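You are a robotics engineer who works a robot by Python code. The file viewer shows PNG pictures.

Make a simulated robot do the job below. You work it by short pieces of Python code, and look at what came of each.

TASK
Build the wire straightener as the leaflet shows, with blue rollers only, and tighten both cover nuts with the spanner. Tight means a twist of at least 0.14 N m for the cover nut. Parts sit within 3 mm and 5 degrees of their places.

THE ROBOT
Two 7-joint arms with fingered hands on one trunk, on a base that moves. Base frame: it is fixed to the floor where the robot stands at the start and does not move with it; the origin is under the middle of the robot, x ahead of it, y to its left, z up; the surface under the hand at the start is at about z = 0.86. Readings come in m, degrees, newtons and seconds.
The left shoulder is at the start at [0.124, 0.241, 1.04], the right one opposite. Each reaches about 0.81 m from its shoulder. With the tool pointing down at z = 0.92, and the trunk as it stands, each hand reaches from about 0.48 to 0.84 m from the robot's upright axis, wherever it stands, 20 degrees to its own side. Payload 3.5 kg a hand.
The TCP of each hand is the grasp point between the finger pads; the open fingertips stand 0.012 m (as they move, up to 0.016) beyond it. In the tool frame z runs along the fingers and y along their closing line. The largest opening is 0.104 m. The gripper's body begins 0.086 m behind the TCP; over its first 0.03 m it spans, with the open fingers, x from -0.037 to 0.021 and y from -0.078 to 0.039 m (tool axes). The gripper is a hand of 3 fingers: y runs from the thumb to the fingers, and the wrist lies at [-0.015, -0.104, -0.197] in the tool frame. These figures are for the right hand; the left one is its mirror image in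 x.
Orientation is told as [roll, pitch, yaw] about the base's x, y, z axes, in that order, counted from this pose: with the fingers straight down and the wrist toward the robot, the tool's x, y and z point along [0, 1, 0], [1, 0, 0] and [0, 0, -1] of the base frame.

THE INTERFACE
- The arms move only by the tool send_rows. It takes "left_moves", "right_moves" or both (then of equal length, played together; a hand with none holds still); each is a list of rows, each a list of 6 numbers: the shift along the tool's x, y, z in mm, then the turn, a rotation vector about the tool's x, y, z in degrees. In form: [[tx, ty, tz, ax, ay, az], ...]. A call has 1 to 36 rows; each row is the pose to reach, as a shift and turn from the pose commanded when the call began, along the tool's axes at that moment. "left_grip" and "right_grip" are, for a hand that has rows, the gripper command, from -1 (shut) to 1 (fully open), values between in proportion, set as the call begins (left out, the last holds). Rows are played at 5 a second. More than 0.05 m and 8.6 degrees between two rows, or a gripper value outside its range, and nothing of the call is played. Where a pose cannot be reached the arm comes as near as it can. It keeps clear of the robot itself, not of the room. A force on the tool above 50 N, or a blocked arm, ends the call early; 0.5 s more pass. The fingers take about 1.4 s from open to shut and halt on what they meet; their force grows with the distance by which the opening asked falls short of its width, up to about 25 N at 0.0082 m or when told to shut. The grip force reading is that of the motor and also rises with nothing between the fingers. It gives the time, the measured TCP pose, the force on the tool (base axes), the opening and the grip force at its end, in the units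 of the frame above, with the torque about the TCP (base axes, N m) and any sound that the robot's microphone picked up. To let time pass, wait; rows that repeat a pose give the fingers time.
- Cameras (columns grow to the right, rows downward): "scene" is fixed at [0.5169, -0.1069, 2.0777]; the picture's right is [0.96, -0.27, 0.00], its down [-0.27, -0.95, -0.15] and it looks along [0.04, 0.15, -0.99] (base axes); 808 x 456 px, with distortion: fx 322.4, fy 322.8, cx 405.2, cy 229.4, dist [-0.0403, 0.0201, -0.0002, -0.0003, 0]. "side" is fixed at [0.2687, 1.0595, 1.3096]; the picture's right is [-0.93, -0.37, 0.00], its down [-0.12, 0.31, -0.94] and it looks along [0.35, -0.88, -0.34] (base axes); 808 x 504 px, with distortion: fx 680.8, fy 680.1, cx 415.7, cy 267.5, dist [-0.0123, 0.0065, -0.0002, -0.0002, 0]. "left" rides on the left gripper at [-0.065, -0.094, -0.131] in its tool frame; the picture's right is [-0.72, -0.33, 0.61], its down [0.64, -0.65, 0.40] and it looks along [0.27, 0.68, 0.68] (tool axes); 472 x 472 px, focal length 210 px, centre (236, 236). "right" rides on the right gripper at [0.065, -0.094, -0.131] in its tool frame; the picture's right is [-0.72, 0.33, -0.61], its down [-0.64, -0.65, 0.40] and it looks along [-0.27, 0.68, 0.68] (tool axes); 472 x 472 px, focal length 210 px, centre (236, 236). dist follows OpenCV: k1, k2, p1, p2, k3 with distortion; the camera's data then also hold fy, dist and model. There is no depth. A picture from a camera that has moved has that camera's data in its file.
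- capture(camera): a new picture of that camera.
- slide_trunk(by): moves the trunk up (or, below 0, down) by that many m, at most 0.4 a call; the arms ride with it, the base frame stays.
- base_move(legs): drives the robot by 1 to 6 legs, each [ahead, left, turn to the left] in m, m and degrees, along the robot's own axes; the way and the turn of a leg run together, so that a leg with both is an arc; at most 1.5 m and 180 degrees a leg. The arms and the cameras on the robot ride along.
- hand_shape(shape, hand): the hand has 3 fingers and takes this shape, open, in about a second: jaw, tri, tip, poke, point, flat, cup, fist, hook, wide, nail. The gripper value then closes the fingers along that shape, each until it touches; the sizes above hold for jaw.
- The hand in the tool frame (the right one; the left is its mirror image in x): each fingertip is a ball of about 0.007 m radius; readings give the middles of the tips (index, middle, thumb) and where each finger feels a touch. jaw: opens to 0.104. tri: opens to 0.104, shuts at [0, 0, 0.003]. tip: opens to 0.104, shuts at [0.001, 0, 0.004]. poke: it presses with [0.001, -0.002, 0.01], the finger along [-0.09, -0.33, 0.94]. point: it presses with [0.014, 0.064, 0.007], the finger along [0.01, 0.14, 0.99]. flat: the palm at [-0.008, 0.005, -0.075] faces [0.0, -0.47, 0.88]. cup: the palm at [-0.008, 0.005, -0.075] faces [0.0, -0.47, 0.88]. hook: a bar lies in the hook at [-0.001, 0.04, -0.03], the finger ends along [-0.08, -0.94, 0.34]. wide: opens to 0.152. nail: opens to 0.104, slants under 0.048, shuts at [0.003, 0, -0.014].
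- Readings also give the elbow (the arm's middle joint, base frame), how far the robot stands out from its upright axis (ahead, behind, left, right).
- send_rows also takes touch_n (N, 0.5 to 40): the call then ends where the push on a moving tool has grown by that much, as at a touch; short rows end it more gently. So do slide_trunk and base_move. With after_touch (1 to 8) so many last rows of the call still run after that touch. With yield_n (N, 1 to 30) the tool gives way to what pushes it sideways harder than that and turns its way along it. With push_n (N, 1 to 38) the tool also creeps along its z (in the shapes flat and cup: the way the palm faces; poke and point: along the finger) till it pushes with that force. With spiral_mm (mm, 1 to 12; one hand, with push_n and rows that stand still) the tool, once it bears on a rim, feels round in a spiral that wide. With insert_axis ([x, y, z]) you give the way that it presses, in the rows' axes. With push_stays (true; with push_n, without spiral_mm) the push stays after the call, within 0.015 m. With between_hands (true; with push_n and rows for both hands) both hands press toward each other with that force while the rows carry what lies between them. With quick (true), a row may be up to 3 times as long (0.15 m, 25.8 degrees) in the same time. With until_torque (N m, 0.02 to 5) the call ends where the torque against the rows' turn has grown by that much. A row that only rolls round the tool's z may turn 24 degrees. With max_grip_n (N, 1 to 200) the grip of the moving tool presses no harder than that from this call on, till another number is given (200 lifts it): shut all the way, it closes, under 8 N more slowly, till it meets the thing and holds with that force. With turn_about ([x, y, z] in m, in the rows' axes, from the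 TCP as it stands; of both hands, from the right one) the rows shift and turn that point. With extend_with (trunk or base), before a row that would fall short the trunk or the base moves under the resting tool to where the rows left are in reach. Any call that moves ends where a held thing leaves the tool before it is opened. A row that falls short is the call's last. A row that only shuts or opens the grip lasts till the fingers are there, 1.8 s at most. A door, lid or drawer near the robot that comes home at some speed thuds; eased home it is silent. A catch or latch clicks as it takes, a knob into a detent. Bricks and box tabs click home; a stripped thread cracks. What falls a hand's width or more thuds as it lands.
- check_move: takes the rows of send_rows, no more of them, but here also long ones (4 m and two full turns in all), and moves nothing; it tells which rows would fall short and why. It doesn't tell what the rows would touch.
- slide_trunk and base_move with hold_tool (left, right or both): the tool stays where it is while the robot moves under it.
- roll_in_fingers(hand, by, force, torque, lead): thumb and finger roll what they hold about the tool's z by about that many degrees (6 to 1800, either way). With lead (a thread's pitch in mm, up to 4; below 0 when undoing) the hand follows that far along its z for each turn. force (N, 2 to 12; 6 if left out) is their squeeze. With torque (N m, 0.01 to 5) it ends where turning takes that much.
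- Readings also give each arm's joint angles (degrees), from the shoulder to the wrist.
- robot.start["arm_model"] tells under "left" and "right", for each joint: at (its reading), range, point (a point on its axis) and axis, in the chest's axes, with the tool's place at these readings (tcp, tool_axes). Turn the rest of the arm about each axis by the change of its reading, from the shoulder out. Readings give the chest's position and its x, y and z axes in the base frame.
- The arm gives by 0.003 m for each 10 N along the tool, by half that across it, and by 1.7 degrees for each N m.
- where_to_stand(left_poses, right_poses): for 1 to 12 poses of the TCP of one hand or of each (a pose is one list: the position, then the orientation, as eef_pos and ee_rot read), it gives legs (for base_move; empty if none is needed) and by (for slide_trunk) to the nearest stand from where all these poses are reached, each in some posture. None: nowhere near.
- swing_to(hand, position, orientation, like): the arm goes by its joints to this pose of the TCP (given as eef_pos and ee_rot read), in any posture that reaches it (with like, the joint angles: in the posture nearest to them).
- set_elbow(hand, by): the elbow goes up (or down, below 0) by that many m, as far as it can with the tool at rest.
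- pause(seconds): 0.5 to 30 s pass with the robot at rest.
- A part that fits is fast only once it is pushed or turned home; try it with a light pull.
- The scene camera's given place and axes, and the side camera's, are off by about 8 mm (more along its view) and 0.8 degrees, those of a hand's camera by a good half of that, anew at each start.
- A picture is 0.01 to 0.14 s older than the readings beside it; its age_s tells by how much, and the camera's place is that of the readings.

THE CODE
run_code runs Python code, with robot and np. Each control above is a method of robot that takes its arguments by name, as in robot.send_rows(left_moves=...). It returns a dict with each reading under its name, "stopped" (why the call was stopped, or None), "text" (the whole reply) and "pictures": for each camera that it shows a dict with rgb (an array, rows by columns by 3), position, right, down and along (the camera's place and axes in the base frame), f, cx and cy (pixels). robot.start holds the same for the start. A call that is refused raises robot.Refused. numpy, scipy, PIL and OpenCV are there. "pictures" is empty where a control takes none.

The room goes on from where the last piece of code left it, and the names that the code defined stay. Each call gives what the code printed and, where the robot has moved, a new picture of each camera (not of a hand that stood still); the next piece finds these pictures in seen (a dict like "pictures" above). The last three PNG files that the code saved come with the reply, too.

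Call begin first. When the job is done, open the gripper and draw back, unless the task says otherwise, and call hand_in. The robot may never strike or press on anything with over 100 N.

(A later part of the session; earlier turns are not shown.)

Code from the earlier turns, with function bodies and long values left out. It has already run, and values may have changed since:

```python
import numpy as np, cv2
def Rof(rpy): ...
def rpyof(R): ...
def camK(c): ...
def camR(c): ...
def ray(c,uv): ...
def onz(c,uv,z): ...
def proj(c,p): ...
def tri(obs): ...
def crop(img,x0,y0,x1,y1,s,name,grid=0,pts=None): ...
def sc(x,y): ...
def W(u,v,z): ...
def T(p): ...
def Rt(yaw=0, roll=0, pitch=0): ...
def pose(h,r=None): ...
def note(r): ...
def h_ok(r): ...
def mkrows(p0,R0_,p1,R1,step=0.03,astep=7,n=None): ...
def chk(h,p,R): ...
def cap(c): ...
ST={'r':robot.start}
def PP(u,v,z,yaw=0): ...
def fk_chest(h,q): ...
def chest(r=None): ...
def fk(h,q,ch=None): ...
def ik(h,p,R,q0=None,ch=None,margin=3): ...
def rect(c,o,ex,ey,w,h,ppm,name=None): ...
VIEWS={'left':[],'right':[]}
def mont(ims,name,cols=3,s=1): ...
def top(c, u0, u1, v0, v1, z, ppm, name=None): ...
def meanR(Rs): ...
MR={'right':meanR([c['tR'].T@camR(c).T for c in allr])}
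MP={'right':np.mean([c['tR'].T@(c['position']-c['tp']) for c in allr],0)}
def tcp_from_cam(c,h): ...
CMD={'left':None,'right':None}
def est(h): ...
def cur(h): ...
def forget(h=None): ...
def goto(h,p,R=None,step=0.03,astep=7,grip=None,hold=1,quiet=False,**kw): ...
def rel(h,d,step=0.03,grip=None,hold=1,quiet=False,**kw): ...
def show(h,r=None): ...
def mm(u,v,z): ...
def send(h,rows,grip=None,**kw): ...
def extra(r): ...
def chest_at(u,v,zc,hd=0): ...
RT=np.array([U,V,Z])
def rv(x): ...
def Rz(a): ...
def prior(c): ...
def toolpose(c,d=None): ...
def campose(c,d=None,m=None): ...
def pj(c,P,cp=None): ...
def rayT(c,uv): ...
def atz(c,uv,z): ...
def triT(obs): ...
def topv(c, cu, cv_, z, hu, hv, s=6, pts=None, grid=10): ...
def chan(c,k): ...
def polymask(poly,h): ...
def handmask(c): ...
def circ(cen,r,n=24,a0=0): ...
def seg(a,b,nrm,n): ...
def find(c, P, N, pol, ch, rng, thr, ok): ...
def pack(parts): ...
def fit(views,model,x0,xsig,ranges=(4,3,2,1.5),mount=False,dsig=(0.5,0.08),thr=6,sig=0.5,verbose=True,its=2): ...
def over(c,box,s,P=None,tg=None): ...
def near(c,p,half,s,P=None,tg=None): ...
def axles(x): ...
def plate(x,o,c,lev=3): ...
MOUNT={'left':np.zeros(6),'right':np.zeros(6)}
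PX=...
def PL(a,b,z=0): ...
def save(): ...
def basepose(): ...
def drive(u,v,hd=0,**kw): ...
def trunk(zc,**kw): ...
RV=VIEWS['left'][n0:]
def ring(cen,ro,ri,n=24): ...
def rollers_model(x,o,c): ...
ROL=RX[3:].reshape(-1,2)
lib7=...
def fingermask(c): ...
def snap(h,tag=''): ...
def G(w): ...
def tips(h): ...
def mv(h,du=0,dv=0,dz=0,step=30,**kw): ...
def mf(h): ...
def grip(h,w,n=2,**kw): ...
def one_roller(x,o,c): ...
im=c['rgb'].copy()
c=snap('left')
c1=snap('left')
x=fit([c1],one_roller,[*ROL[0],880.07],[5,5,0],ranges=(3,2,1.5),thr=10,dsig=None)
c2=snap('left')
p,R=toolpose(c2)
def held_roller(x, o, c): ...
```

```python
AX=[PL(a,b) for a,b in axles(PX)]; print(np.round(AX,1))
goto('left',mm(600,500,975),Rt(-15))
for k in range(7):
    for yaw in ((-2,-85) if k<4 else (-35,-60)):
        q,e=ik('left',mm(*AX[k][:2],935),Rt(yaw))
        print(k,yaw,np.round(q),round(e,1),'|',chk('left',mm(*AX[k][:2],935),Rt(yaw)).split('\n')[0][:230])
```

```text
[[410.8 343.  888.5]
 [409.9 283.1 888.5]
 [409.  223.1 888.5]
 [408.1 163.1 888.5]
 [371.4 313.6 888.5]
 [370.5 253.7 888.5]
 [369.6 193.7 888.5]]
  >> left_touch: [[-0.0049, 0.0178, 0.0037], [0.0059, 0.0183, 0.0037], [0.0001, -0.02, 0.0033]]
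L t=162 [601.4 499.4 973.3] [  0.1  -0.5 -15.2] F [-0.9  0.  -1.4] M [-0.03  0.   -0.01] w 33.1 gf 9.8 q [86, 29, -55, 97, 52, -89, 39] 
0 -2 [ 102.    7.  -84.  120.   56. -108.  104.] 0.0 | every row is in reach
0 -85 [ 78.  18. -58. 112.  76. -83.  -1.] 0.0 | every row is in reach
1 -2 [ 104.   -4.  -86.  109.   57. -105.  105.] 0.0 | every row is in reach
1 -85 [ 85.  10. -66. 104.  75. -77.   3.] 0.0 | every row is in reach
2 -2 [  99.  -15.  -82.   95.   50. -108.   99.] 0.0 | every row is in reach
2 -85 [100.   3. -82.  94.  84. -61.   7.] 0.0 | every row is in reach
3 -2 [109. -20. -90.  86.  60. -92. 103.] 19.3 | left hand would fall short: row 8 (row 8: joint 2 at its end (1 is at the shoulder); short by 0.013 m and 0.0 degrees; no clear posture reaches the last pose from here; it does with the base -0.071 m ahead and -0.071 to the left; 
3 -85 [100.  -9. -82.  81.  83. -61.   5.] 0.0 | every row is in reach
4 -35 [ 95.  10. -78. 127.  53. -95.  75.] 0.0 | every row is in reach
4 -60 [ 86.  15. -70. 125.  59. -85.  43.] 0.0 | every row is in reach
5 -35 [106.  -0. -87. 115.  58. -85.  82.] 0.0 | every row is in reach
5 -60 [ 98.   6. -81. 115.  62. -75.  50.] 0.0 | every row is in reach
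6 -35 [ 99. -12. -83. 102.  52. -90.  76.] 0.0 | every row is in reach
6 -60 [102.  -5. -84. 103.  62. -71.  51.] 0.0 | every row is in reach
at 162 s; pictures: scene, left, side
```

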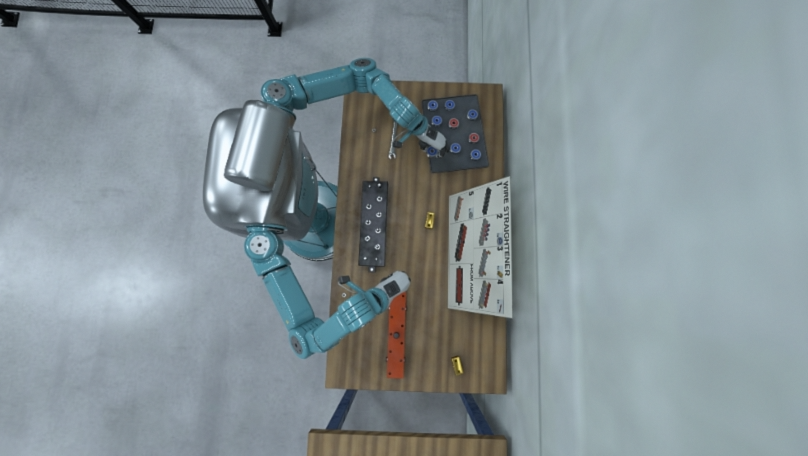

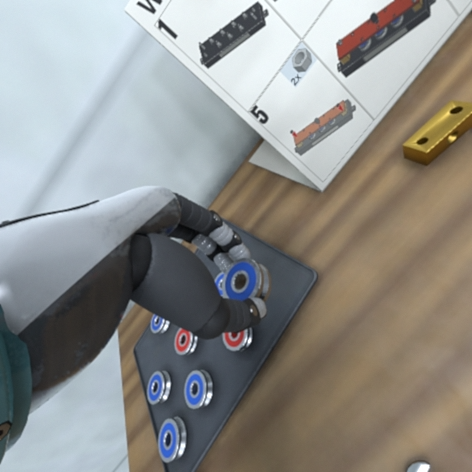

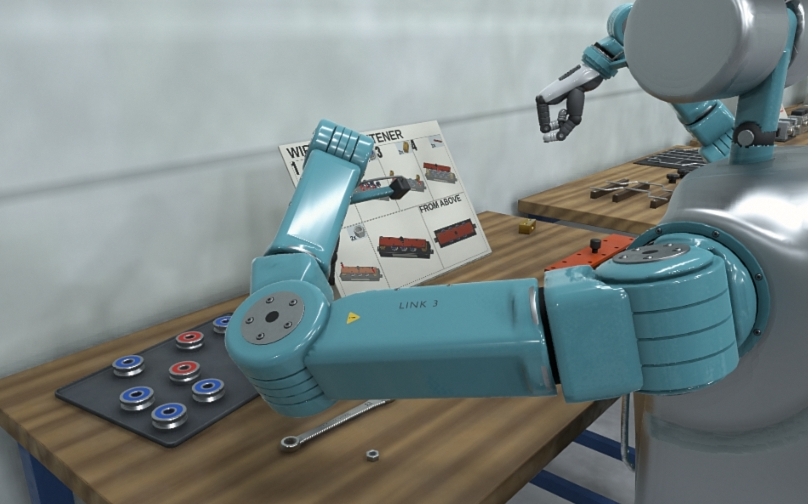

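```python
lib8=r'''
lib5_extra=extra
def extra(r): return [l for l in lib5_extra(r) if '_touch' not in l and not l.startswith('stopped in row')]
def touch(h): 
    return [l for l in ST['r']['text'].split('\n') if l.startswith(h+'_touch')]
def occl(P,o,cyls):
    hit=np.zeros(len(P),bool)
    for (cu,cv_,r,z0,z1) in cyls:
        dz=o[2]-P[:,2]; t0=np.clip((z0-P[:,2])/dz,0,1); t1=np.clip((z1-P[:,2])/dz,0,1)
        d=(o-P)[:,:2]; a=P[:,:2]+d*t0[:,None]; e=d*(t1-t0)[:,None]; w=np.array([cu,cv_])-a
        s=np.clip((w*e).sum(1)/((e*e).sum(1)+1e-9),0,1)
        hit|=(np.linalg.norm(w-e*s[:,None],axis=1)<r)&(t1>t0+1e-4)
    return hit
PLACED=[]; OCC=[]
def world_plate(x,o,c):
    P,N,pol,ch,ok,w=plate(PX,o,c)
    cy=[(AX[k][0],AX[k][1],21.5,PX[2]+4,PX[2]+18) for k in PLACED]+OCC+c.get('occ',[])
    return P,N,pol,ch,ok&~occl(P,o,cy),w
def locate(h,held=None,model=None,verbose=True):
    c=snap(h); p,R=toolpose(c)
    if held: c['occ']=[(p[0],p[1],held[0],p[2]+held[1],p[2]+held[2])]
    fit([c],model or world_plate,[0.],[0],ranges=(2.5,1.5,1.2),verbose=False,dsig=(0.6,0.06),sig=0.4)
    if verbose: print('  locate n',fit.n,'med %.2f'%fit.med,'d',np.round(c['d'],2),'sd',np.round(np.sqrt(np.diag(fit.C))[:3],2))
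    return c
def align(h,off,target,held=None,tol=0.35,n=3,model=None,dz=False):
    # bring the tool point off (mm, tool axes) over target (table mm), by the camera
    for i in range(n+1):
        c=locate(h,held,model); p,R=toolpose(c); e=np.array(target,float)-(p+R@np.array(off,float))
        print('  err',np.round(e,2))
        if np.linalg.norm(e[:2])<tol or i==n: break
        mv(h,e[0],e[1],e[2] if dz else 0,hold=2,quiet=True)
    return c,e
'''
open('lib8.py','w').write(lib8); exec(lib8)
goto('right',mm(470,-80,1130),Rt(30))
k=6; off=np.array([0.5,-0.9,11.5])
goto('left',mm(*AX[k][:2],975),Rt(-60))
goto('left',mm(*AX[k][:2],888.5+29+11.5+4),Rt(-60),step=0.015,hold=2)
c,e=align('left',off,AX[k]+[0,0,33],held=(23,-13,2))
mont([over(c,(100,100,472,472),2.5,None,c['last'][0]),near(c,toolpose(c)[0],46,10,world_plate(0,campose(c)[0],c)[0])],'a.png',cols=2)
```

```text
R t=163 [ 469.7  -81.  1130.3] [ 0.2 -0.1 30. ] F [ 1.1  0.5 -0.4] M [ 0.02 -0.02  0.  ] w 0.1 gf 0.1 q [95, 70, -32, 83, 93, -105, -14] 
L t=166 [369.4 192.7 973.8] [ -0.2  -0.6 -60. ] F [ 0.1  0.3 -1.3] M [-0.01  0.03  0.01] w 32.5 gf 9.8 q [98, -6, -74, 101, 61, -80, 46] 
L t=167 [369.1 194.6 934. ] [ -0.1  -0.6 -60. ] F [ 0.6 -0.1 -1.6] M [0.02 0.02 0.01] w 32.5 gf 9.8 q [104, -4, -86, 103, 63, -68, 53] 
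  locate n 78 med 0.12 d [ 0.4  -0.26  0.3  -0.02 -0.01  0.01] sd [0.2  0.11 0.2 ]
  err [-0.43 -1.03 -1.29]
  locate n 77 med 0.16 d [-0.15  0.29 -0.02 -0.03 -0.    0.01] sd [0.2  0.11 0.2 ]
  err [-0.51  0.18 -0.5 ]
  locate n 77 med 0.14 d [-0.54 -0.32 -0.35 -0.03  0.    0.01] sd [0.2  0.11 0.2 ]
  err [ 0.26  0.97 -0.85]
  locate n 77 med 0.14 d [ 0.08 -0.37 -0.   -0.04  0.01  0.02] sd [0.21 0.11 0.2 ]
  err [ 0.48  0.08 -0.52]
at 170 s; pictures: scene, right, left, side, a.png
```

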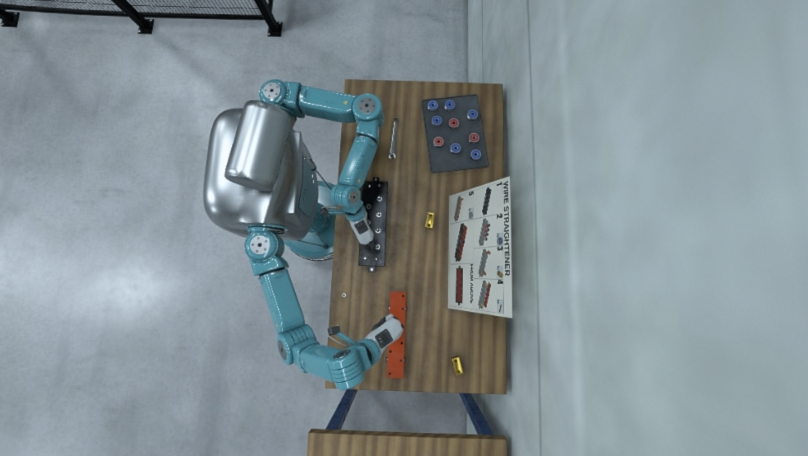

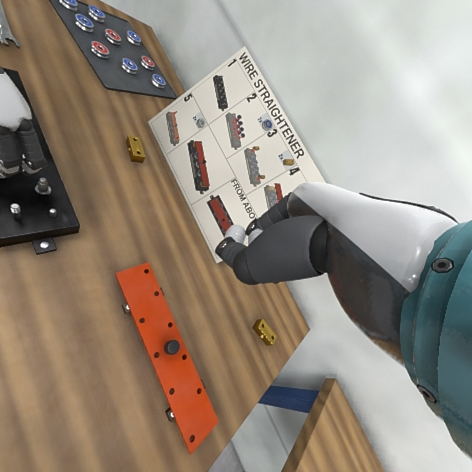

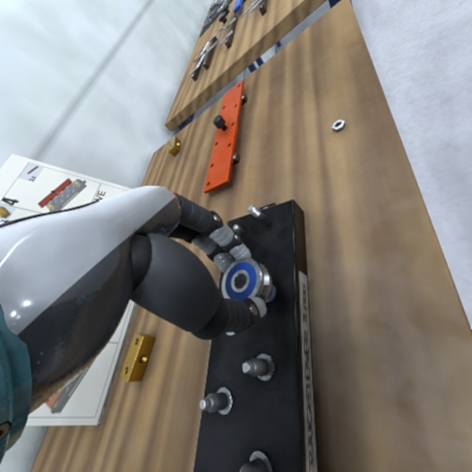

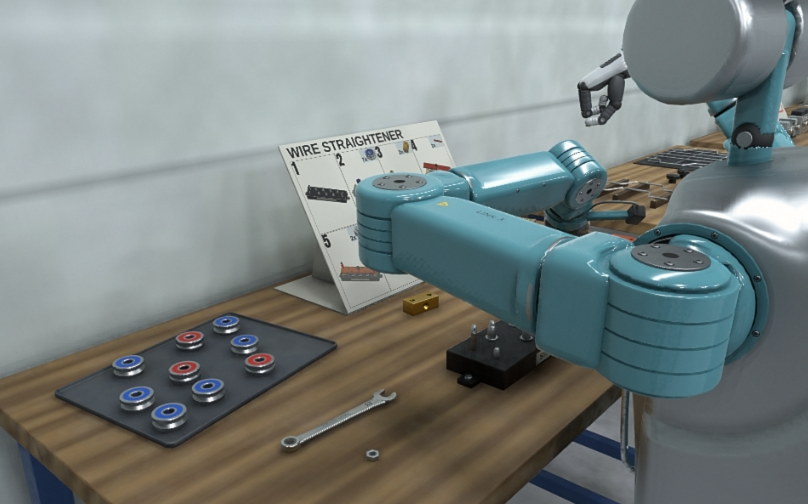

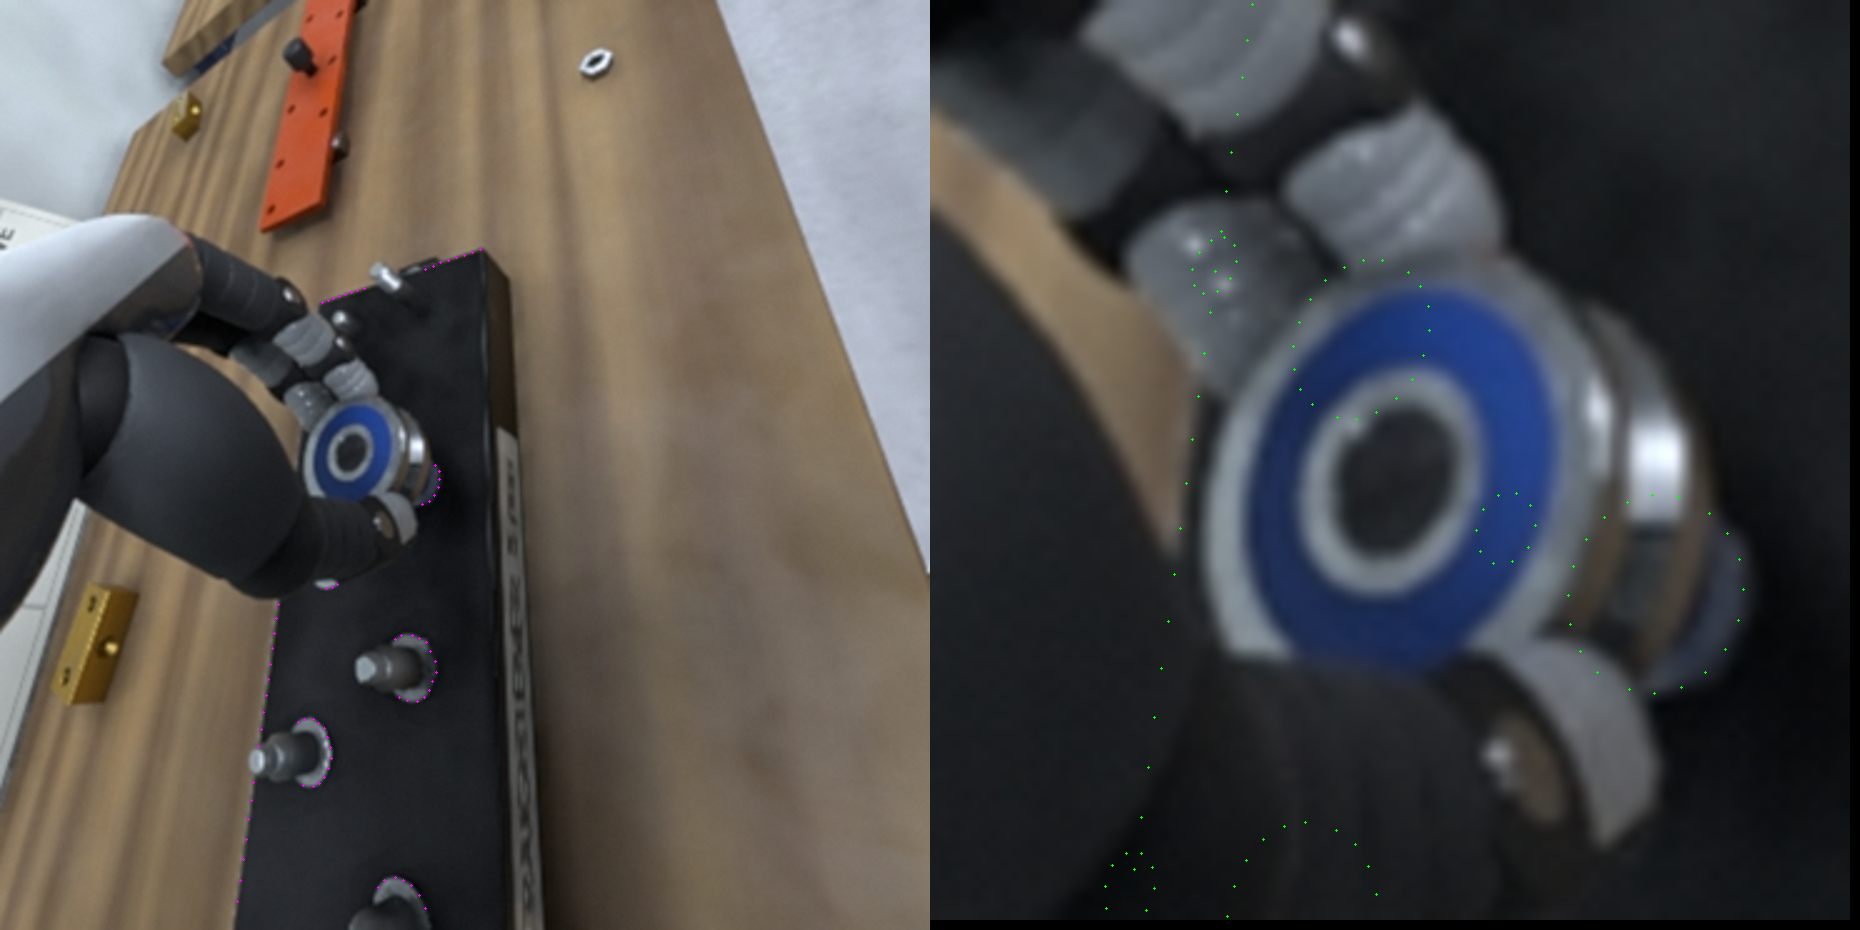

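```python
r=mv('left',dz=-31,step=2,touch_n=4,hold=0); print(touch('left'))
c=locate('left',(23,-13,2)); p,R=toolpose(c); print(p+R@off-AX[k])
mont([near(c,p,46,10,world_plate(0,campose(c)[0],c)[0])],'a.png',cols=1)
```

```text
L t=173 [368.7 193.  909. ] [ -0.1  -0.6 -60. ] F [-0.6 -2.3 -0.5] M [ 0.03  0.04 -0.02] w 30.8 gf 10.2 q [101, -4, -89, 103, 59, -66, 54] STOP: stopped in row 15 (left hand): the force on the tool changed by as much as was asked; the commanded pose now lies on the row's line, as far along as the tool got
['left_touch: [[-0.0056, 0.0184, 0.0037], [0.0064, 0.0181, 0.0039], [0.0003, -0.0194, 0.0029]]']
  locate n 64 med 0.12 d [ 0.02 -0.3  -0.24 -0.01 -0.01 -0.  ] sd [0.2  0.1  0.17]
[-0.2072 -0.1664  8.4104]
at 173 s; pictures: scene, left, side, a.png
```

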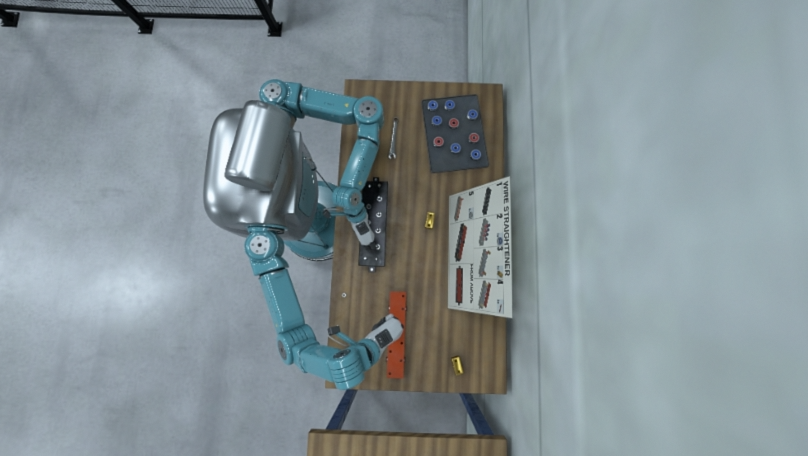

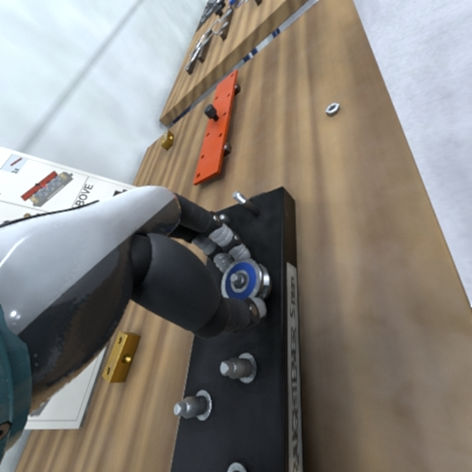

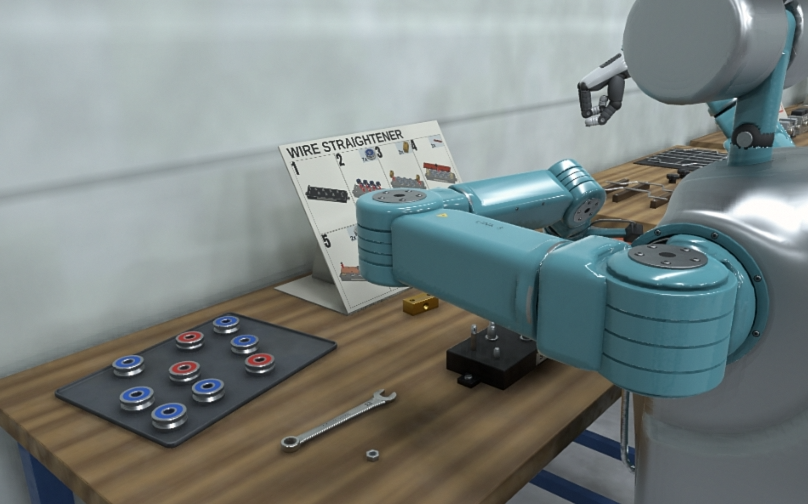

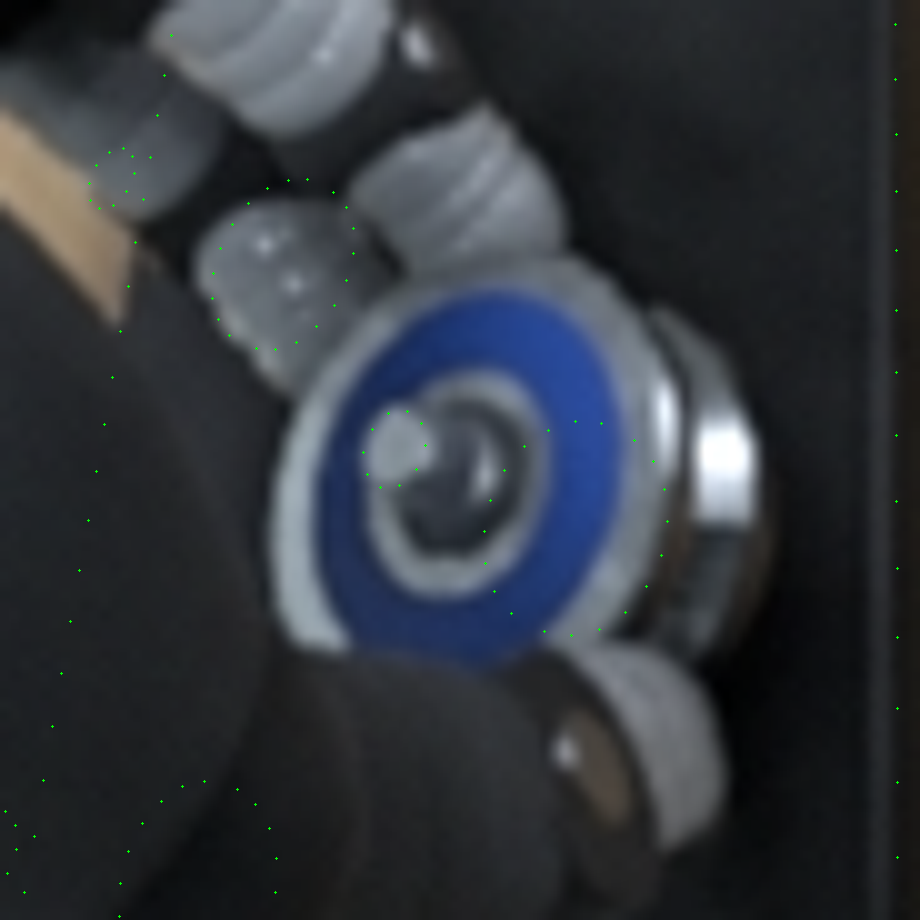

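```python
r=mv('left',dv=-0.5,dz=-6,step=1,touch_n=4,hold=0); print(touch('left'))
c=locate('left',(23,-13,2)); p,R=toolpose(c); print(p+R@off-AX[k])
grip('left',46)
mv('left',dz=45,step=10,hold=2)
PLACED.append(k)
c=locate('left')
def check_roller(c,k):
    x=fit([c],lambda x,o,c:pack(ring([AX[k][0],AX[k][1],PX[2]+x[0]],15.82,8.8)),[17.5],[5],ranges=(3,2,1.5),thr=8,dsig=None,verbose=False); return round(x[0],2),fit.n,round(fit.med,2)
print(check_roller(c,k))
mont([near(c,AX[k]+[0,0,17],46,10)],'a.png',cols=1)
```

```text
L t=174 [368.8 193.2 908.9] [ -0.   -0.5 -60. ] F [ 0.4 -2.4  1.6] M [ 0.    0.02 -0.01] w 31.0 gf 10.2 q [101, -4, -89, 103, 59, -66, 53] STOP: stopped in row 5 (left hand): the force on the tool changed by as much as was asked; the commanded pose now lies on the row's line, as far along as the tool got
['left_touch: [[-0.0062, 0.0183, 0.0034], [0.0068, 0.018, 0.0036], [0.0003, -0.0201, 0.0029]]']
  locate n 65 med 0.15 d [-0.12 -0.24 -0.27 -0.01 -0.01 -0.  ] sd [0.21 0.1  0.18]
[-0.2556 -0.0327  8.2583]
L t=176 [367.5 193.3 907.2] [ -0.   -0.5 -60.2] F [-2.4 -0.8  0.1] M [-0.01 -0.01 -0.07] w 46.8 gf 0.0 q [101, -4, -89, 103, 59, -66, 53] 
L t=178 [368.6 194.6 953.5] [ -0.   -0.5 -60. ] F [ 1.2 -0.   0.9] M [-0.   -0.03 -0.05] w 46.0 gf 0.1 q [109, -4, -86, 102, 67, -66, 53] 
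  locate n 110 med 0.16 d [-0.52  0.09 -0.07 -0.03 -0.01  0.02] sd [0.18 0.11 0.21]
(np.float64(20.53), 32, np.float64(0.37))
at 177 s; pictures: scene, left, side, a.png
```

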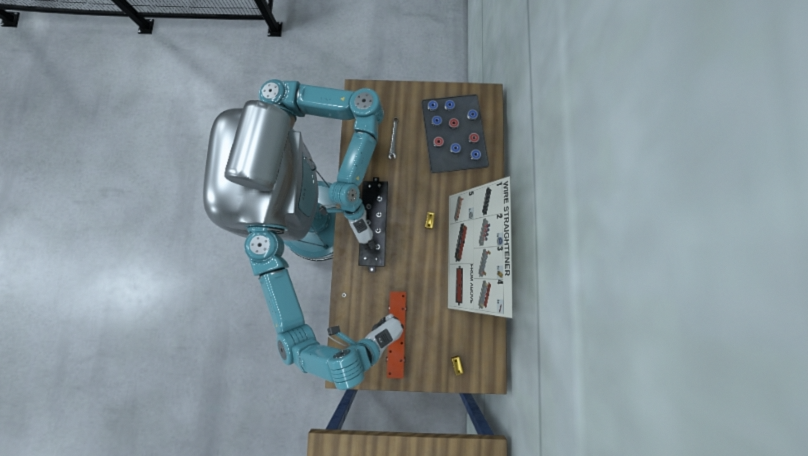

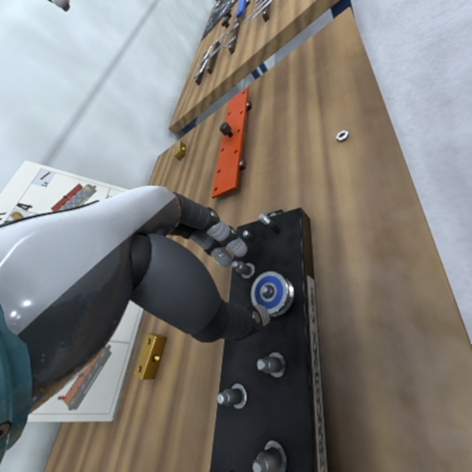

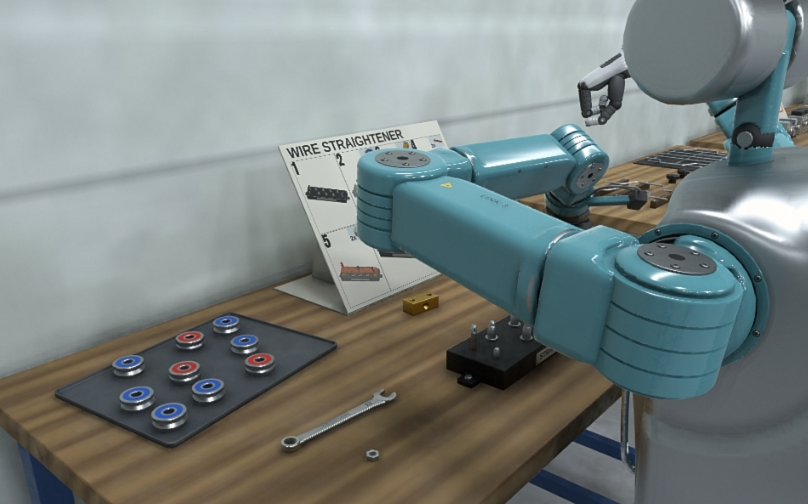

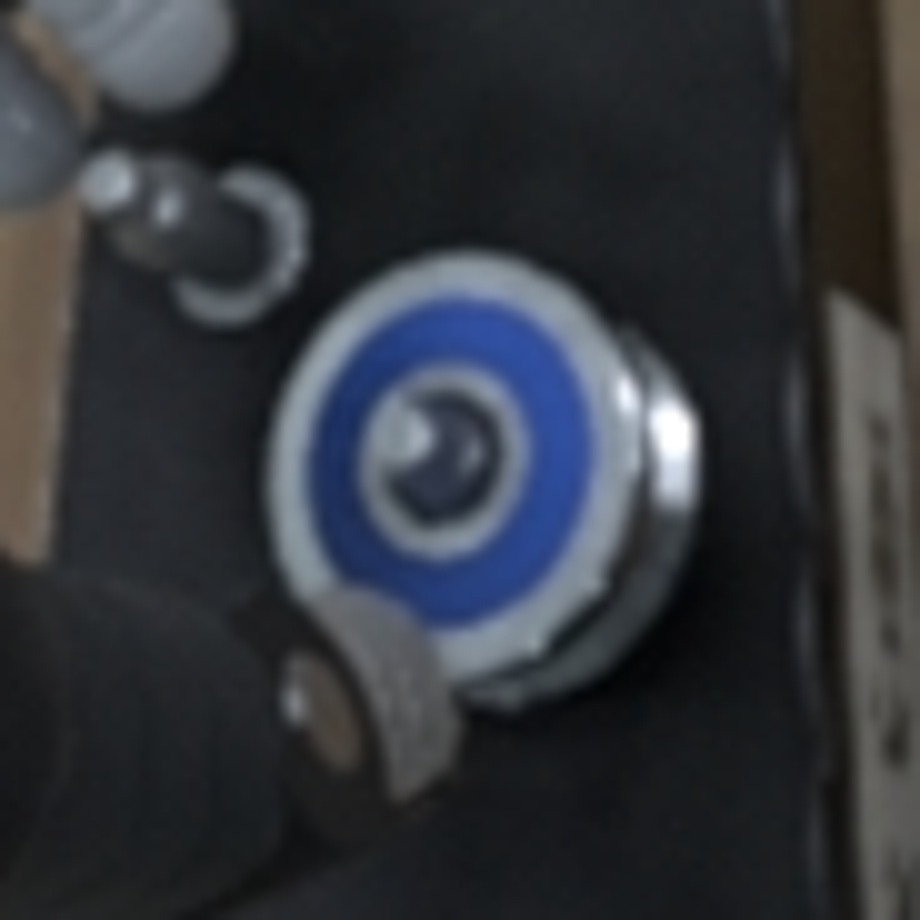

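```python
RED=np.array([atz(RV[0],uv,880)[:2] for uv in [(331,318),(256,308),(264,241)]]); print(RED)
LEFT=[1,2,3,4,5,6]
def clear(i,yaw,w=50):
    oth=[ROL[j] for j in LEFT if j!=i]+list(RED); R=RT@Rt(yaw); m=99
    for t in ((-8.5,w/2+7),(9.2,w/2+7),(0,-w/2-7.5)):
        p=ROL[i]+(R@np.r_[t,0])[:2]; m=min(m,min(np.linalg.norm(p-o)-27 for o in oth))
    return m
for i in LEFT: print(i,[(y,round(clear(i,y)),round(ik('left',mm(*ROL[i],880),Rt(y))[0][3]) if ik('left',mm(*ROL[i],880),Rt(y))[1]<1 else 'x') for y in (-30,-15,0,15,30)])
def pick_roller(i,yaw):
    h='left'
    p=RT@cur(h)[0]*1000
    if p[2]<970: goto(h,mm(p[0],p[1],975),quiet=True)
    goto(h,mm(560,max(480,ROL[i][1]-60),985),Rt(-25),step=0.04,grip=G(50),quiet=True,hold=0)
    goto(h,mm(*ROL[i],950),Rt(yaw),quiet=True,hold=0)
    forget(h); goto(h,mm(*ROL[i],903),Rt(yaw),step=0.015,hold=2)
    for it in range(3):
        c=snap(h); x=fit([c],one_roller,[*ROL[i],880.07],[5,5,0],ranges=(3,2,1.5),thr=10,dsig=None,verbose=False)
        p,R=toolpose(c); e=x-(p+R@np.array([0.5,-0.8,0])); print('  roller',np.round(x[:2]-ROL[i],1),'err',np.round(e,1),fit.n)
        assert fit.n>20 and np.linalg.norm(e[:2])<6
        if np.linalg.norm(e[:2])<0.9: break
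        mv(h,e[0],e[1],hold=2,quiet=True)
    r=mv(h,dz=e[2]-0.3,step=4,touch_n=4,hold=1)
    assert (RT@est(h)[0])[2]<0.883
    grip(h,0,max_grip_n=10)
    mv(h,dz=30,step=8,hold=1,quiet=True); print(touch(h))
    w=ST['r'][h+'_width']; assert 0.028<w<0.039,w
    mv(h,dz=60,step=30,hold=0,quiet=True)
    c=snap(h); y=fit([c],lambda x,o,c:held_roller(x,o,c),[0.5,-0.8,-0.5,0,0],[3,3,0,5,5],ranges=(3,2,1.5),thr=10,dsig=None,sig=0.25)
    LEFT.remove(i); return c,y
def place_roller(k,y,yaw=-89):
    h='left'; off=np.array([y[0],y[1],14.])
    goto(h,mm(500,450,985),Rt(-45),step=0.04,quiet=True,hold=0)
    goto(h,mm(*AX[k][:2],975),Rt(yaw),quiet=True,hold=1)
    forget(h); t=AX[k]+[0,0,33]-RT@Rt(yaw)@off
    goto(h,mm(*t),Rt(yaw),step=0.015,hold=2)
    c,e=align(h,off,AX[k]+[0,0,33],held=(23,-15,2),tol=0.6)
    assert np.linalg.norm(e[:2])<1.3
    r=mv(h,dz=-29+e[2],step=2,touch_n=5,hold=1)
    c=locate(h,(23,-15,2)); p,R=toolpose(c); e=p+R@off-AX[k]; print('  seat',np.round(e,1))
    assert e[2]<8.5
    grip(h,43); mv(h,dz=45,step=10,hold=2)
    PLACED.append(k); c=locate(h); print('top',check_roller(c,k)); return c
c1,y=pick_roller(1,-15)
c2=place_roller(3,y)
mont([near(c1,toolpose(c1)[0],46,6),near(c2,AX[3]+[0,0,17],46,6)],'a.png',cols=2)
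```

```text
[[632.9099 578.8896]
 [691.7126 655.7345]
 [771.2087 596.8115]]
1 [(-30, 13, 61), (-15, 12, 67), (0, 15, 69), (15, 22, 68), (30, 25, 63)]
2 [(-30, 24, 'x'), (-15, 23, 'x'), (0, 26, 'x'), (15, 31, 'x'), (30, 26, 'x')]
3 [(-30, 6, 84), (-15, 7, 90), (0, 6, 94), (15, 7, 95), (30, 12, 93)]
4 [(-30, 10, 82), (-15, 7, 89), (0, 9, 94), (15, 8, 96), (30, 9, 96)]
5 [(-30, 17, 56), (-15, 11, 66), (0, 8, 72), (15, 10, 75), (30, 15, 74)]
6 [(-30, 40, 'x'), (-15, 40, 'x'), (0, 34, 11), (15, 30, 23), (30, 29, 'x')]
  (off the aim by [3.6 3.  0.6] mm 0.3 deg)
L t=183 [697.4 551.6 903.1] [  0.1  -0.2 -14.9] F [ 0.5  0.8 -0.3] M [0.02 0.03 0.01] w 50.2 gf 0.1 q [102, 30, -91, 68, 73, -55, 29] 
  roller [-0.4  0. ] err [  2.4   1.9 -22.9] 34
  roller [ 0.2 -0.4] err [  0.    0.7 -22.3] 32
L t=186 [699.5 553.7 879.9] [  0.   -0.1 -14.9] F [-0.5 -0.4 -0.7] M [-0.01 -0.03 -0.03] w 50.2 gf 0.2 q [100, 29, -91, 67, 72, -53, 29] 
L t=187 [699.9 553.7 879.8] [  0.1  -0.2 -14.9] F [-0.2  0.9 -0.9] M [0.   0.   0.02] w 32.7 gf 10.3 q [100, 29, -91, 67, 71, -53, 29] 
  (off the aim by [-4.2 -2.3  0.4] mm 0.2 deg)
['left_touch: [[-0.0073, 0.0177, 0.004], [0.0073, 0.0183, 0.0041], [-0.0016, -0.0204, 0.0027]]']
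fit n 38 med|r| 0.16 x [-0.32 -1.02 -0.5   0.94 -1.36] sd [0.05 0.08 0.76 0.54]
L t=195 [408.4 162.8 935.8] [ -0.1   0.4 -89.1] F [ 0.3 -0.7 -2.1] M [ 0.01 -0.02 -0.03] w 32.0 gf 10.1 q [106, -8, -88, 78, 94, -54, -1] 
  locate n 101 med 0.18 d [ 0.34 -0.03  0.42  0.   -0.01  0.02] sd [0.13 0.08 0.21]
  err [-0.58 -0.51 -0.65]
  locate n 100 med 0.24 d [ 0.57 -0.02 -0.25  0.   -0.02  0.03] sd [0.13 0.08 0.22]
  err [-0.06  0.47 -1.16]
L t=199 [407.6 163.  908.2] [  0.1   0.3 -89.1] F [-0.2  1.   2.4] M [0.02 0.01 0.  ] w 31.9 gf 9.8 q [103, -8, -90, 78, 91, -52, -1] 
  locate n 81 med 0.23 d [-0.04 -0.23 -0.25  0.02 -0.01  0.01] sd [0.12 0.07 0.2 ]
  seat [-0.3  0.3  5.8]
L t=202 [407.5 163.  908.5] [ -0.1   0.4 -89.1] F [-0.2  0.4 -0.4] M [-0.01 -0.01  0.04] w 41.9 gf 0.1 q [103, -8, -90, 78, 91, -52, -1] 
L t=203 [407.5 161.3 950.5] [ -0.1   0.4 -89.1] F [ 0.2  1.  -0.2] M [ 0.03 -0.02  0.  ] w 41.9 gf 0.1 q [106, -9, -86, 77, 94, -57, -1] 
  locate n 111 med 0.19 d [-0.52 -0.15 -0.29  0.   -0.    0.03] sd [0.13 0.09 0.23]
top (np.float64(20.54), 30, np.float64(0.24))
at 203 s; pictures: scene, left, side, a.png
```

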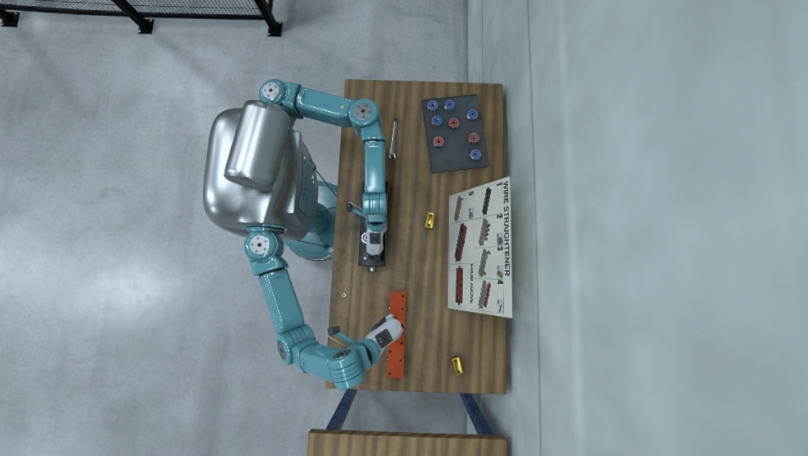

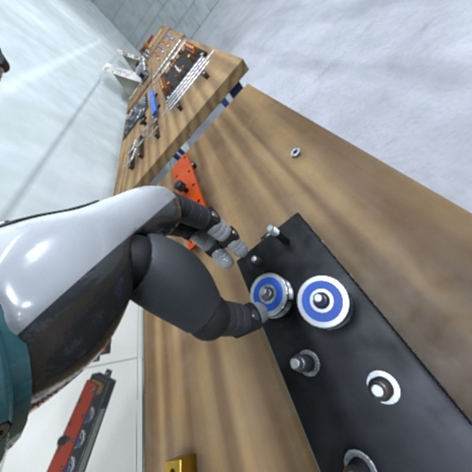

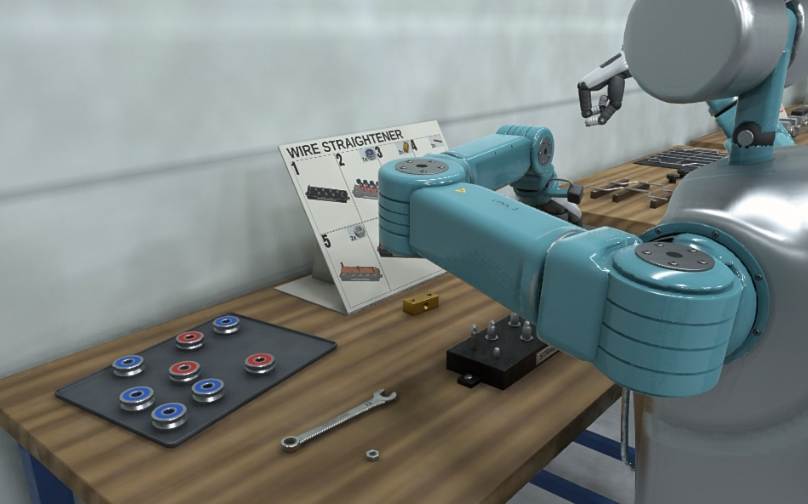

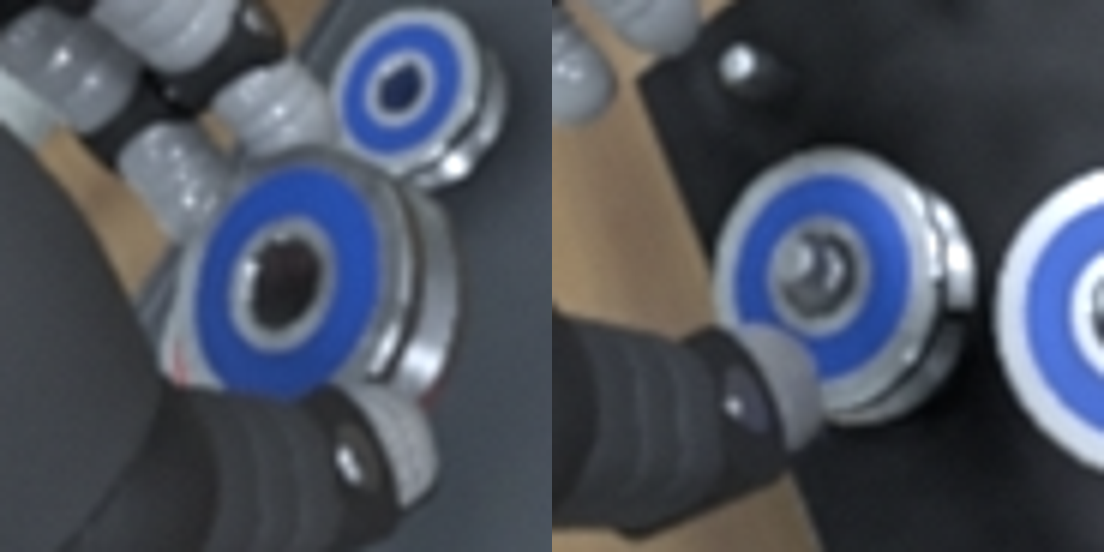

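```python
ims=[]
for i,yaw,k in ((4,-25,2),(3,-10,5),(5,-15,1)):
    c1,y=pick_roller(i,yaw)
    c2=place_roller(k,y)
    ims+=[near(c1,toolpose(c1)[0],46,5),near(c2,AX[k]+[0,0,17],46,5)]
mont(ims,'a.png',cols=2)
```

```text
(off the aim by [ 1.3 -0.5  4.5] mm 0.2 deg)
L t=210 [608.8 735.4 902.8] [  0.5   0.  -24.9] F [ 0.2 -0.3  0.6] M [ 0.03 -0.01  0.02] w 48.7 gf 0.1 q [104, 63, -93, 86, 91, -51, -2] 
  roller [-0.5 -0.1] err [  1.9  -2.6 -22.8] 36
  roller [-0.1  0.2] err [  0.4   0.3 -23.1] 33
L t=212 [612.8 732.3 878.8] [  0.5   0.1 -24.8] F [-0.1 -0.3 -0.3] M [-0.02 -0.02  0.03] w 48.7 gf 0.2 q [101, 62, -93, 85, 90, -48, -2] 
L t=213 [612.4 731.8 878.9] [  0.4   0.1 -24.9] F [ 0.1 -0.1 -0.2] M [ 0.    0.   -0.01] w 32.2 gf 6.7 q [101, 62, -93, 85, 90, -48, -2] 
['left_touch: [[-0.0068, 0.0154, 0.0047], [0.007, 0.0158, 0.0041], [-0.0005, -0.0219, 0.0028]]']
fit n 39 med|r| 0.18 x [-0.01 -2.06 -0.5   0.18  1.11] sd [0.05 0.08 0.77 0.52]
  (off the aim by [-0.2 -0.7 -4.5] mm 0.3 deg)
L t=221 [408.2 222.7 936.4] [  0.1   0.  -89.2] F [-0.9  0.6 -1.5] M [ 0.   -0.04 -0.01] w 31.6 gf 10.1 q [105, 3, -87, 92, 92, -55, 0] 
  locate n 117 med 0.23 d [-0.17 -0.05 -0.26  0.03 -0.02  0.02] sd [0.11 0.07 0.19]
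  err [ 0.07 -1.17 -0.19]
  locate n 118 med 0.21 d [ 0.17  0.02 -0.31  0.04 -0.02 -0.  ] sd [0.11 0.07 0.19]
  err [-0.35  0.12 -0.52]
L t=226 [408.4 220.8 907.3] [  0.1  -0.1 -89.2] F [0.8 0.8 1.7] M [-0.02 -0.01  0.03] w 31.5 gf 10.0 q [103, 2, -90, 92, 90, -52, 0] 
  locate n 98 med 0.25 d [ 0.35 -0.33  0.23  0.04 -0.02  0.01] sd [0.1  0.07 0.17]
  seat [ 0.3 -0.4  4.8]
L t=227 [409.9 223.2 906.9] [  0.2  -0.2 -88.8] F [2.1 6.6 4.1] M [-0.19  0.01  0.1 ] w 40.8 gf 0.0 q [102, 3, -90, 92, 89, -52, 0] 
L t=229 [409.5 220.1 951.8] [  0.1   0.  -89.1] F [ 0.2 -0.7  0.2] M [0.   0.02 0.  ] w 43.3 gf 0.0 q [106, 2, -86, 91, 93, -56, 0] 
  locate n 129 med 0.22 d [ 0.1   0.2  -0.43  0.03 -0.02  0.  ] sd [0.11 0.08 0.21]
top (np.float64(20.47), 31, np.float64(0.26))
L t=235 [626.5 668.4 903.3] [  0.   -0.3 -10.3] F [ 0.3 -0.7 -0.7] M [ 0.04  0.   -0.01] w 48.7 gf 0.0 q [106, 55, -95, 92, 72, -54, 34] 
  roller [-0.4  0.1] err [  0.5  -0.7 -23.7] 32
  roller [0.1 0.3] err [  1.   -0.5 -23.7] 33
  roller [-0.4  0.1] err [ -0.4   0.3 -23.5] 31
L t=238 [626.  667.6 880.4] [ -0.   -0.2 -10.3] F [ 0.8 -0.1  1.6] M [-0.01 -0.01 -0.04] w 48.7 gf 0.0 q [103, 54, -96, 92, 69, -52, 35] 
L t=240 [626.  667.6 880.2] [ -0.   -0.3 -10.3] F [-0.9  0.  -0.1] M [-0.06  0.01  0.  ] w 32.4 gf 8.5 q [103, 54, -96, 92, 69, -52, 35] 
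['left_touch: [[-0.0083, 0.0172, 0.004], [0.0066, 0.0157, 0.0044], [-0.0009, -0.0215, 0.0032]]']
  (off the aim by [-1.9  3.8  3.3] mm 0.4 deg)
fit n 44 med|r| 0.18 x [-0.66 -2.48 -0.5   0.09 -1.31] sd [0.05 0.06 0.59 0.43]
  (off the aim by [-0.9 -5.5  0.1] mm 0.4 deg)
L t=247 [369.2 253.2 935.7] [  0.   -0.3 -89.3] F [ 0.6  0.2 -0.6] M [-0.02  0.    0.02] w 31.0 gf 9.8 q [107, 9, -89, 106, 88, -53, 10] 
  locate n 85 med 0.14 d [ 0.01 -0.45 -0.28  0.   -0.02 -0.  ] sd [0.18 0.09 0.25]
  err [ 1.68 -1.69 -0.29]
  locate n 86 med 0.18 d [ 0.23  0.21 -0.26  0.01 -0.02  0.01] sd [0.18 0.09 0.24]
  err [-0.21  1.16 -1.04]
  locate n 86 med 0.16 d [ 0.3   0.19 -0.25  0.01 -0.02  0.01] sd [0.18 0.09 0.25]
  err [-0.34  1.1  -1.09]
  locate n 85 med 0.12 d [-0.08 -0.09  0.08  0.01 -0.02  0.02] sd [0.18 0.09 0.25]
  err [-0.11 -0.57 -0.85]
L t=253 [370.  251.7 908.7] [  0.   -0.1 -89.1] F [0.5 0.5 2.7] M [-0.02 -0.02 -0.01] w 31.3 gf 10.3 q [104, 9, -91, 106, 84, -51, 11] 
  locate n 67 med 0.16 d [-0.37  0.01 -0.33 -0.   -0.01  0.01] sd [0.19 0.08 0.23]
  seat [-1.1  0.7  6.2]
L t=255 [370.4 251.7 909.5] [  0.1  -0.1 -89. ] F [0.1 0.8 1.2] M [-0.06 -0.02 -0.03] w 40.7 gf 0.1 q [104, 9, -91, 106, 84, -51, 11] 
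  (off the aim by [-3.8 -1.1  2.8] mm 0.1 deg)
L t=256 [368.6 250.7 953.4] [  0.1   0.  -89.1] F [ 1.3 -0.4  0.1] M [-0.04 -0.02  0.01] w 42.1 gf 0.0 q [108, 8, -86, 105, 90, -55, 10] 
  locate n 100 med 0.17 d [ 0.3   0.44 -0.37  0.   -0.02  0.02] sd [0.18 0.1  0.26]
top (np.float64(19.94), 30, np.float64(0.37))
L t=263 [677.4 735.4 903.2] [ -0.   0. -15.] F [-0.3  0.1 -0.3] M [-0.02 -0.02 -0.03] w 47.6 gf 0.1 q [102, 50, -89, 66, 88, -52, 2] 
  roller [-1.1 -1. ] err [  0.   -1.  -23.3] 33
  roller [-1.3 -1. ] err [  0.2  -0.1 -23.8] 32
L t=266 [678.  734.7 879.4] [ -0.1  -0.  -15. ] F [0.5 0.2 0.1] M [-0.02  0.04 -0.01] w 47.6 gf 0.1 q [99, 49, -89, 66, 87, -50, 2] 
L t=267 [677.8 735.3 879.4] [ -0.  -0. -15.] F [-0.6 -0.6 -0.8] M [ 0.01 -0.01  0.01] w 31.8 gf 7.0 q [99, 49, -89, 66, 87, -50, 2] 
['left_touch: [[-0.0085, 0.017, 0.0042], [0.0087, 0.0177, 0.0029], [-0.0015, -0.0204, 0.0027]]']
fit n 43 med|r| 0.14 x [-0.27 -1.2  -0.5  -0.25  1.08] sd [0.05 0.07 0.61 0.47]
L t=274 [411.1 280.4 933.5] [  0.1   0.4 -89. ] F [-0.1 -0.1 -2. ] M [ 0.02  0.03 -0.01] w 31.6 gf 9.8 q [104, 13, -87, 101, 92, -56, 0] 
  locate n 111 med 0.19 d [ 0.56  0.33 -0.89  0.03 -0.03 -0.01] sd [0.11 0.08 0.19]
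  err [-1.84  1.25  3.48]
  locate n 111 med 0.16 d [-0.14  0.15 -0.61  0.01 -0.02  0.  ] sd [0.11 0.07 0.18]
  err [-0.13 -0.95  2.83]
  locate n 111 med 0.15 d [-0.46 -0.17 -0.43  0.02 -0.02  0.  ] sd [0.11 0.08 0.19]
  err [-0.11  0.14  2.36]
L t=280 [409.7 281.8 910.2] [  0.1   0.3 -89. ] F [1.5 0.4 0.9] M [-0.01 -0.01  0.02] w 30.3 gf 10.0 q [102, 14, -88, 102, 89, -54, 0] STOP: stopped in row 15 (left hand): the force on the tool changed by as much as was asked; the commanded pose now lies on the row's line, as far along as the tool got
  locate n 94 med 0.18 d [-0.2  -0.23 -0.36  0.04 -0.02 -0.02] sd [0.11 0.08 0.17]
  seat [-0.3  0.2  6.7]
L t=281 [409.2 282.8 911. ] [  0.1   0.2 -88.9] F [1.3 3.1 3.2] M [-0.1   0.01  0.05] w 43.2 gf 0.1 q [102, 14, -88, 103, 89, -54, 0] 
L t=282 [408.  281.8 955.9] [  0.1   0.4 -89. ] F [ 0.8  0.4 -1.3] M [-0.04  0.01 -0.02] w 42.8 gf 0.1 q [105, 13, -84, 102, 94, -58, 0] 
  locate n 129 med 0.16 d [-0.28 -0.37 -0.97  0.02 -0.03  0.02] sd [0.12 0.08 0.18]
top (np.float64(20.32), 30, np.float64(0.29))
at 282 s; pictures: scene, left, side, a.png
```

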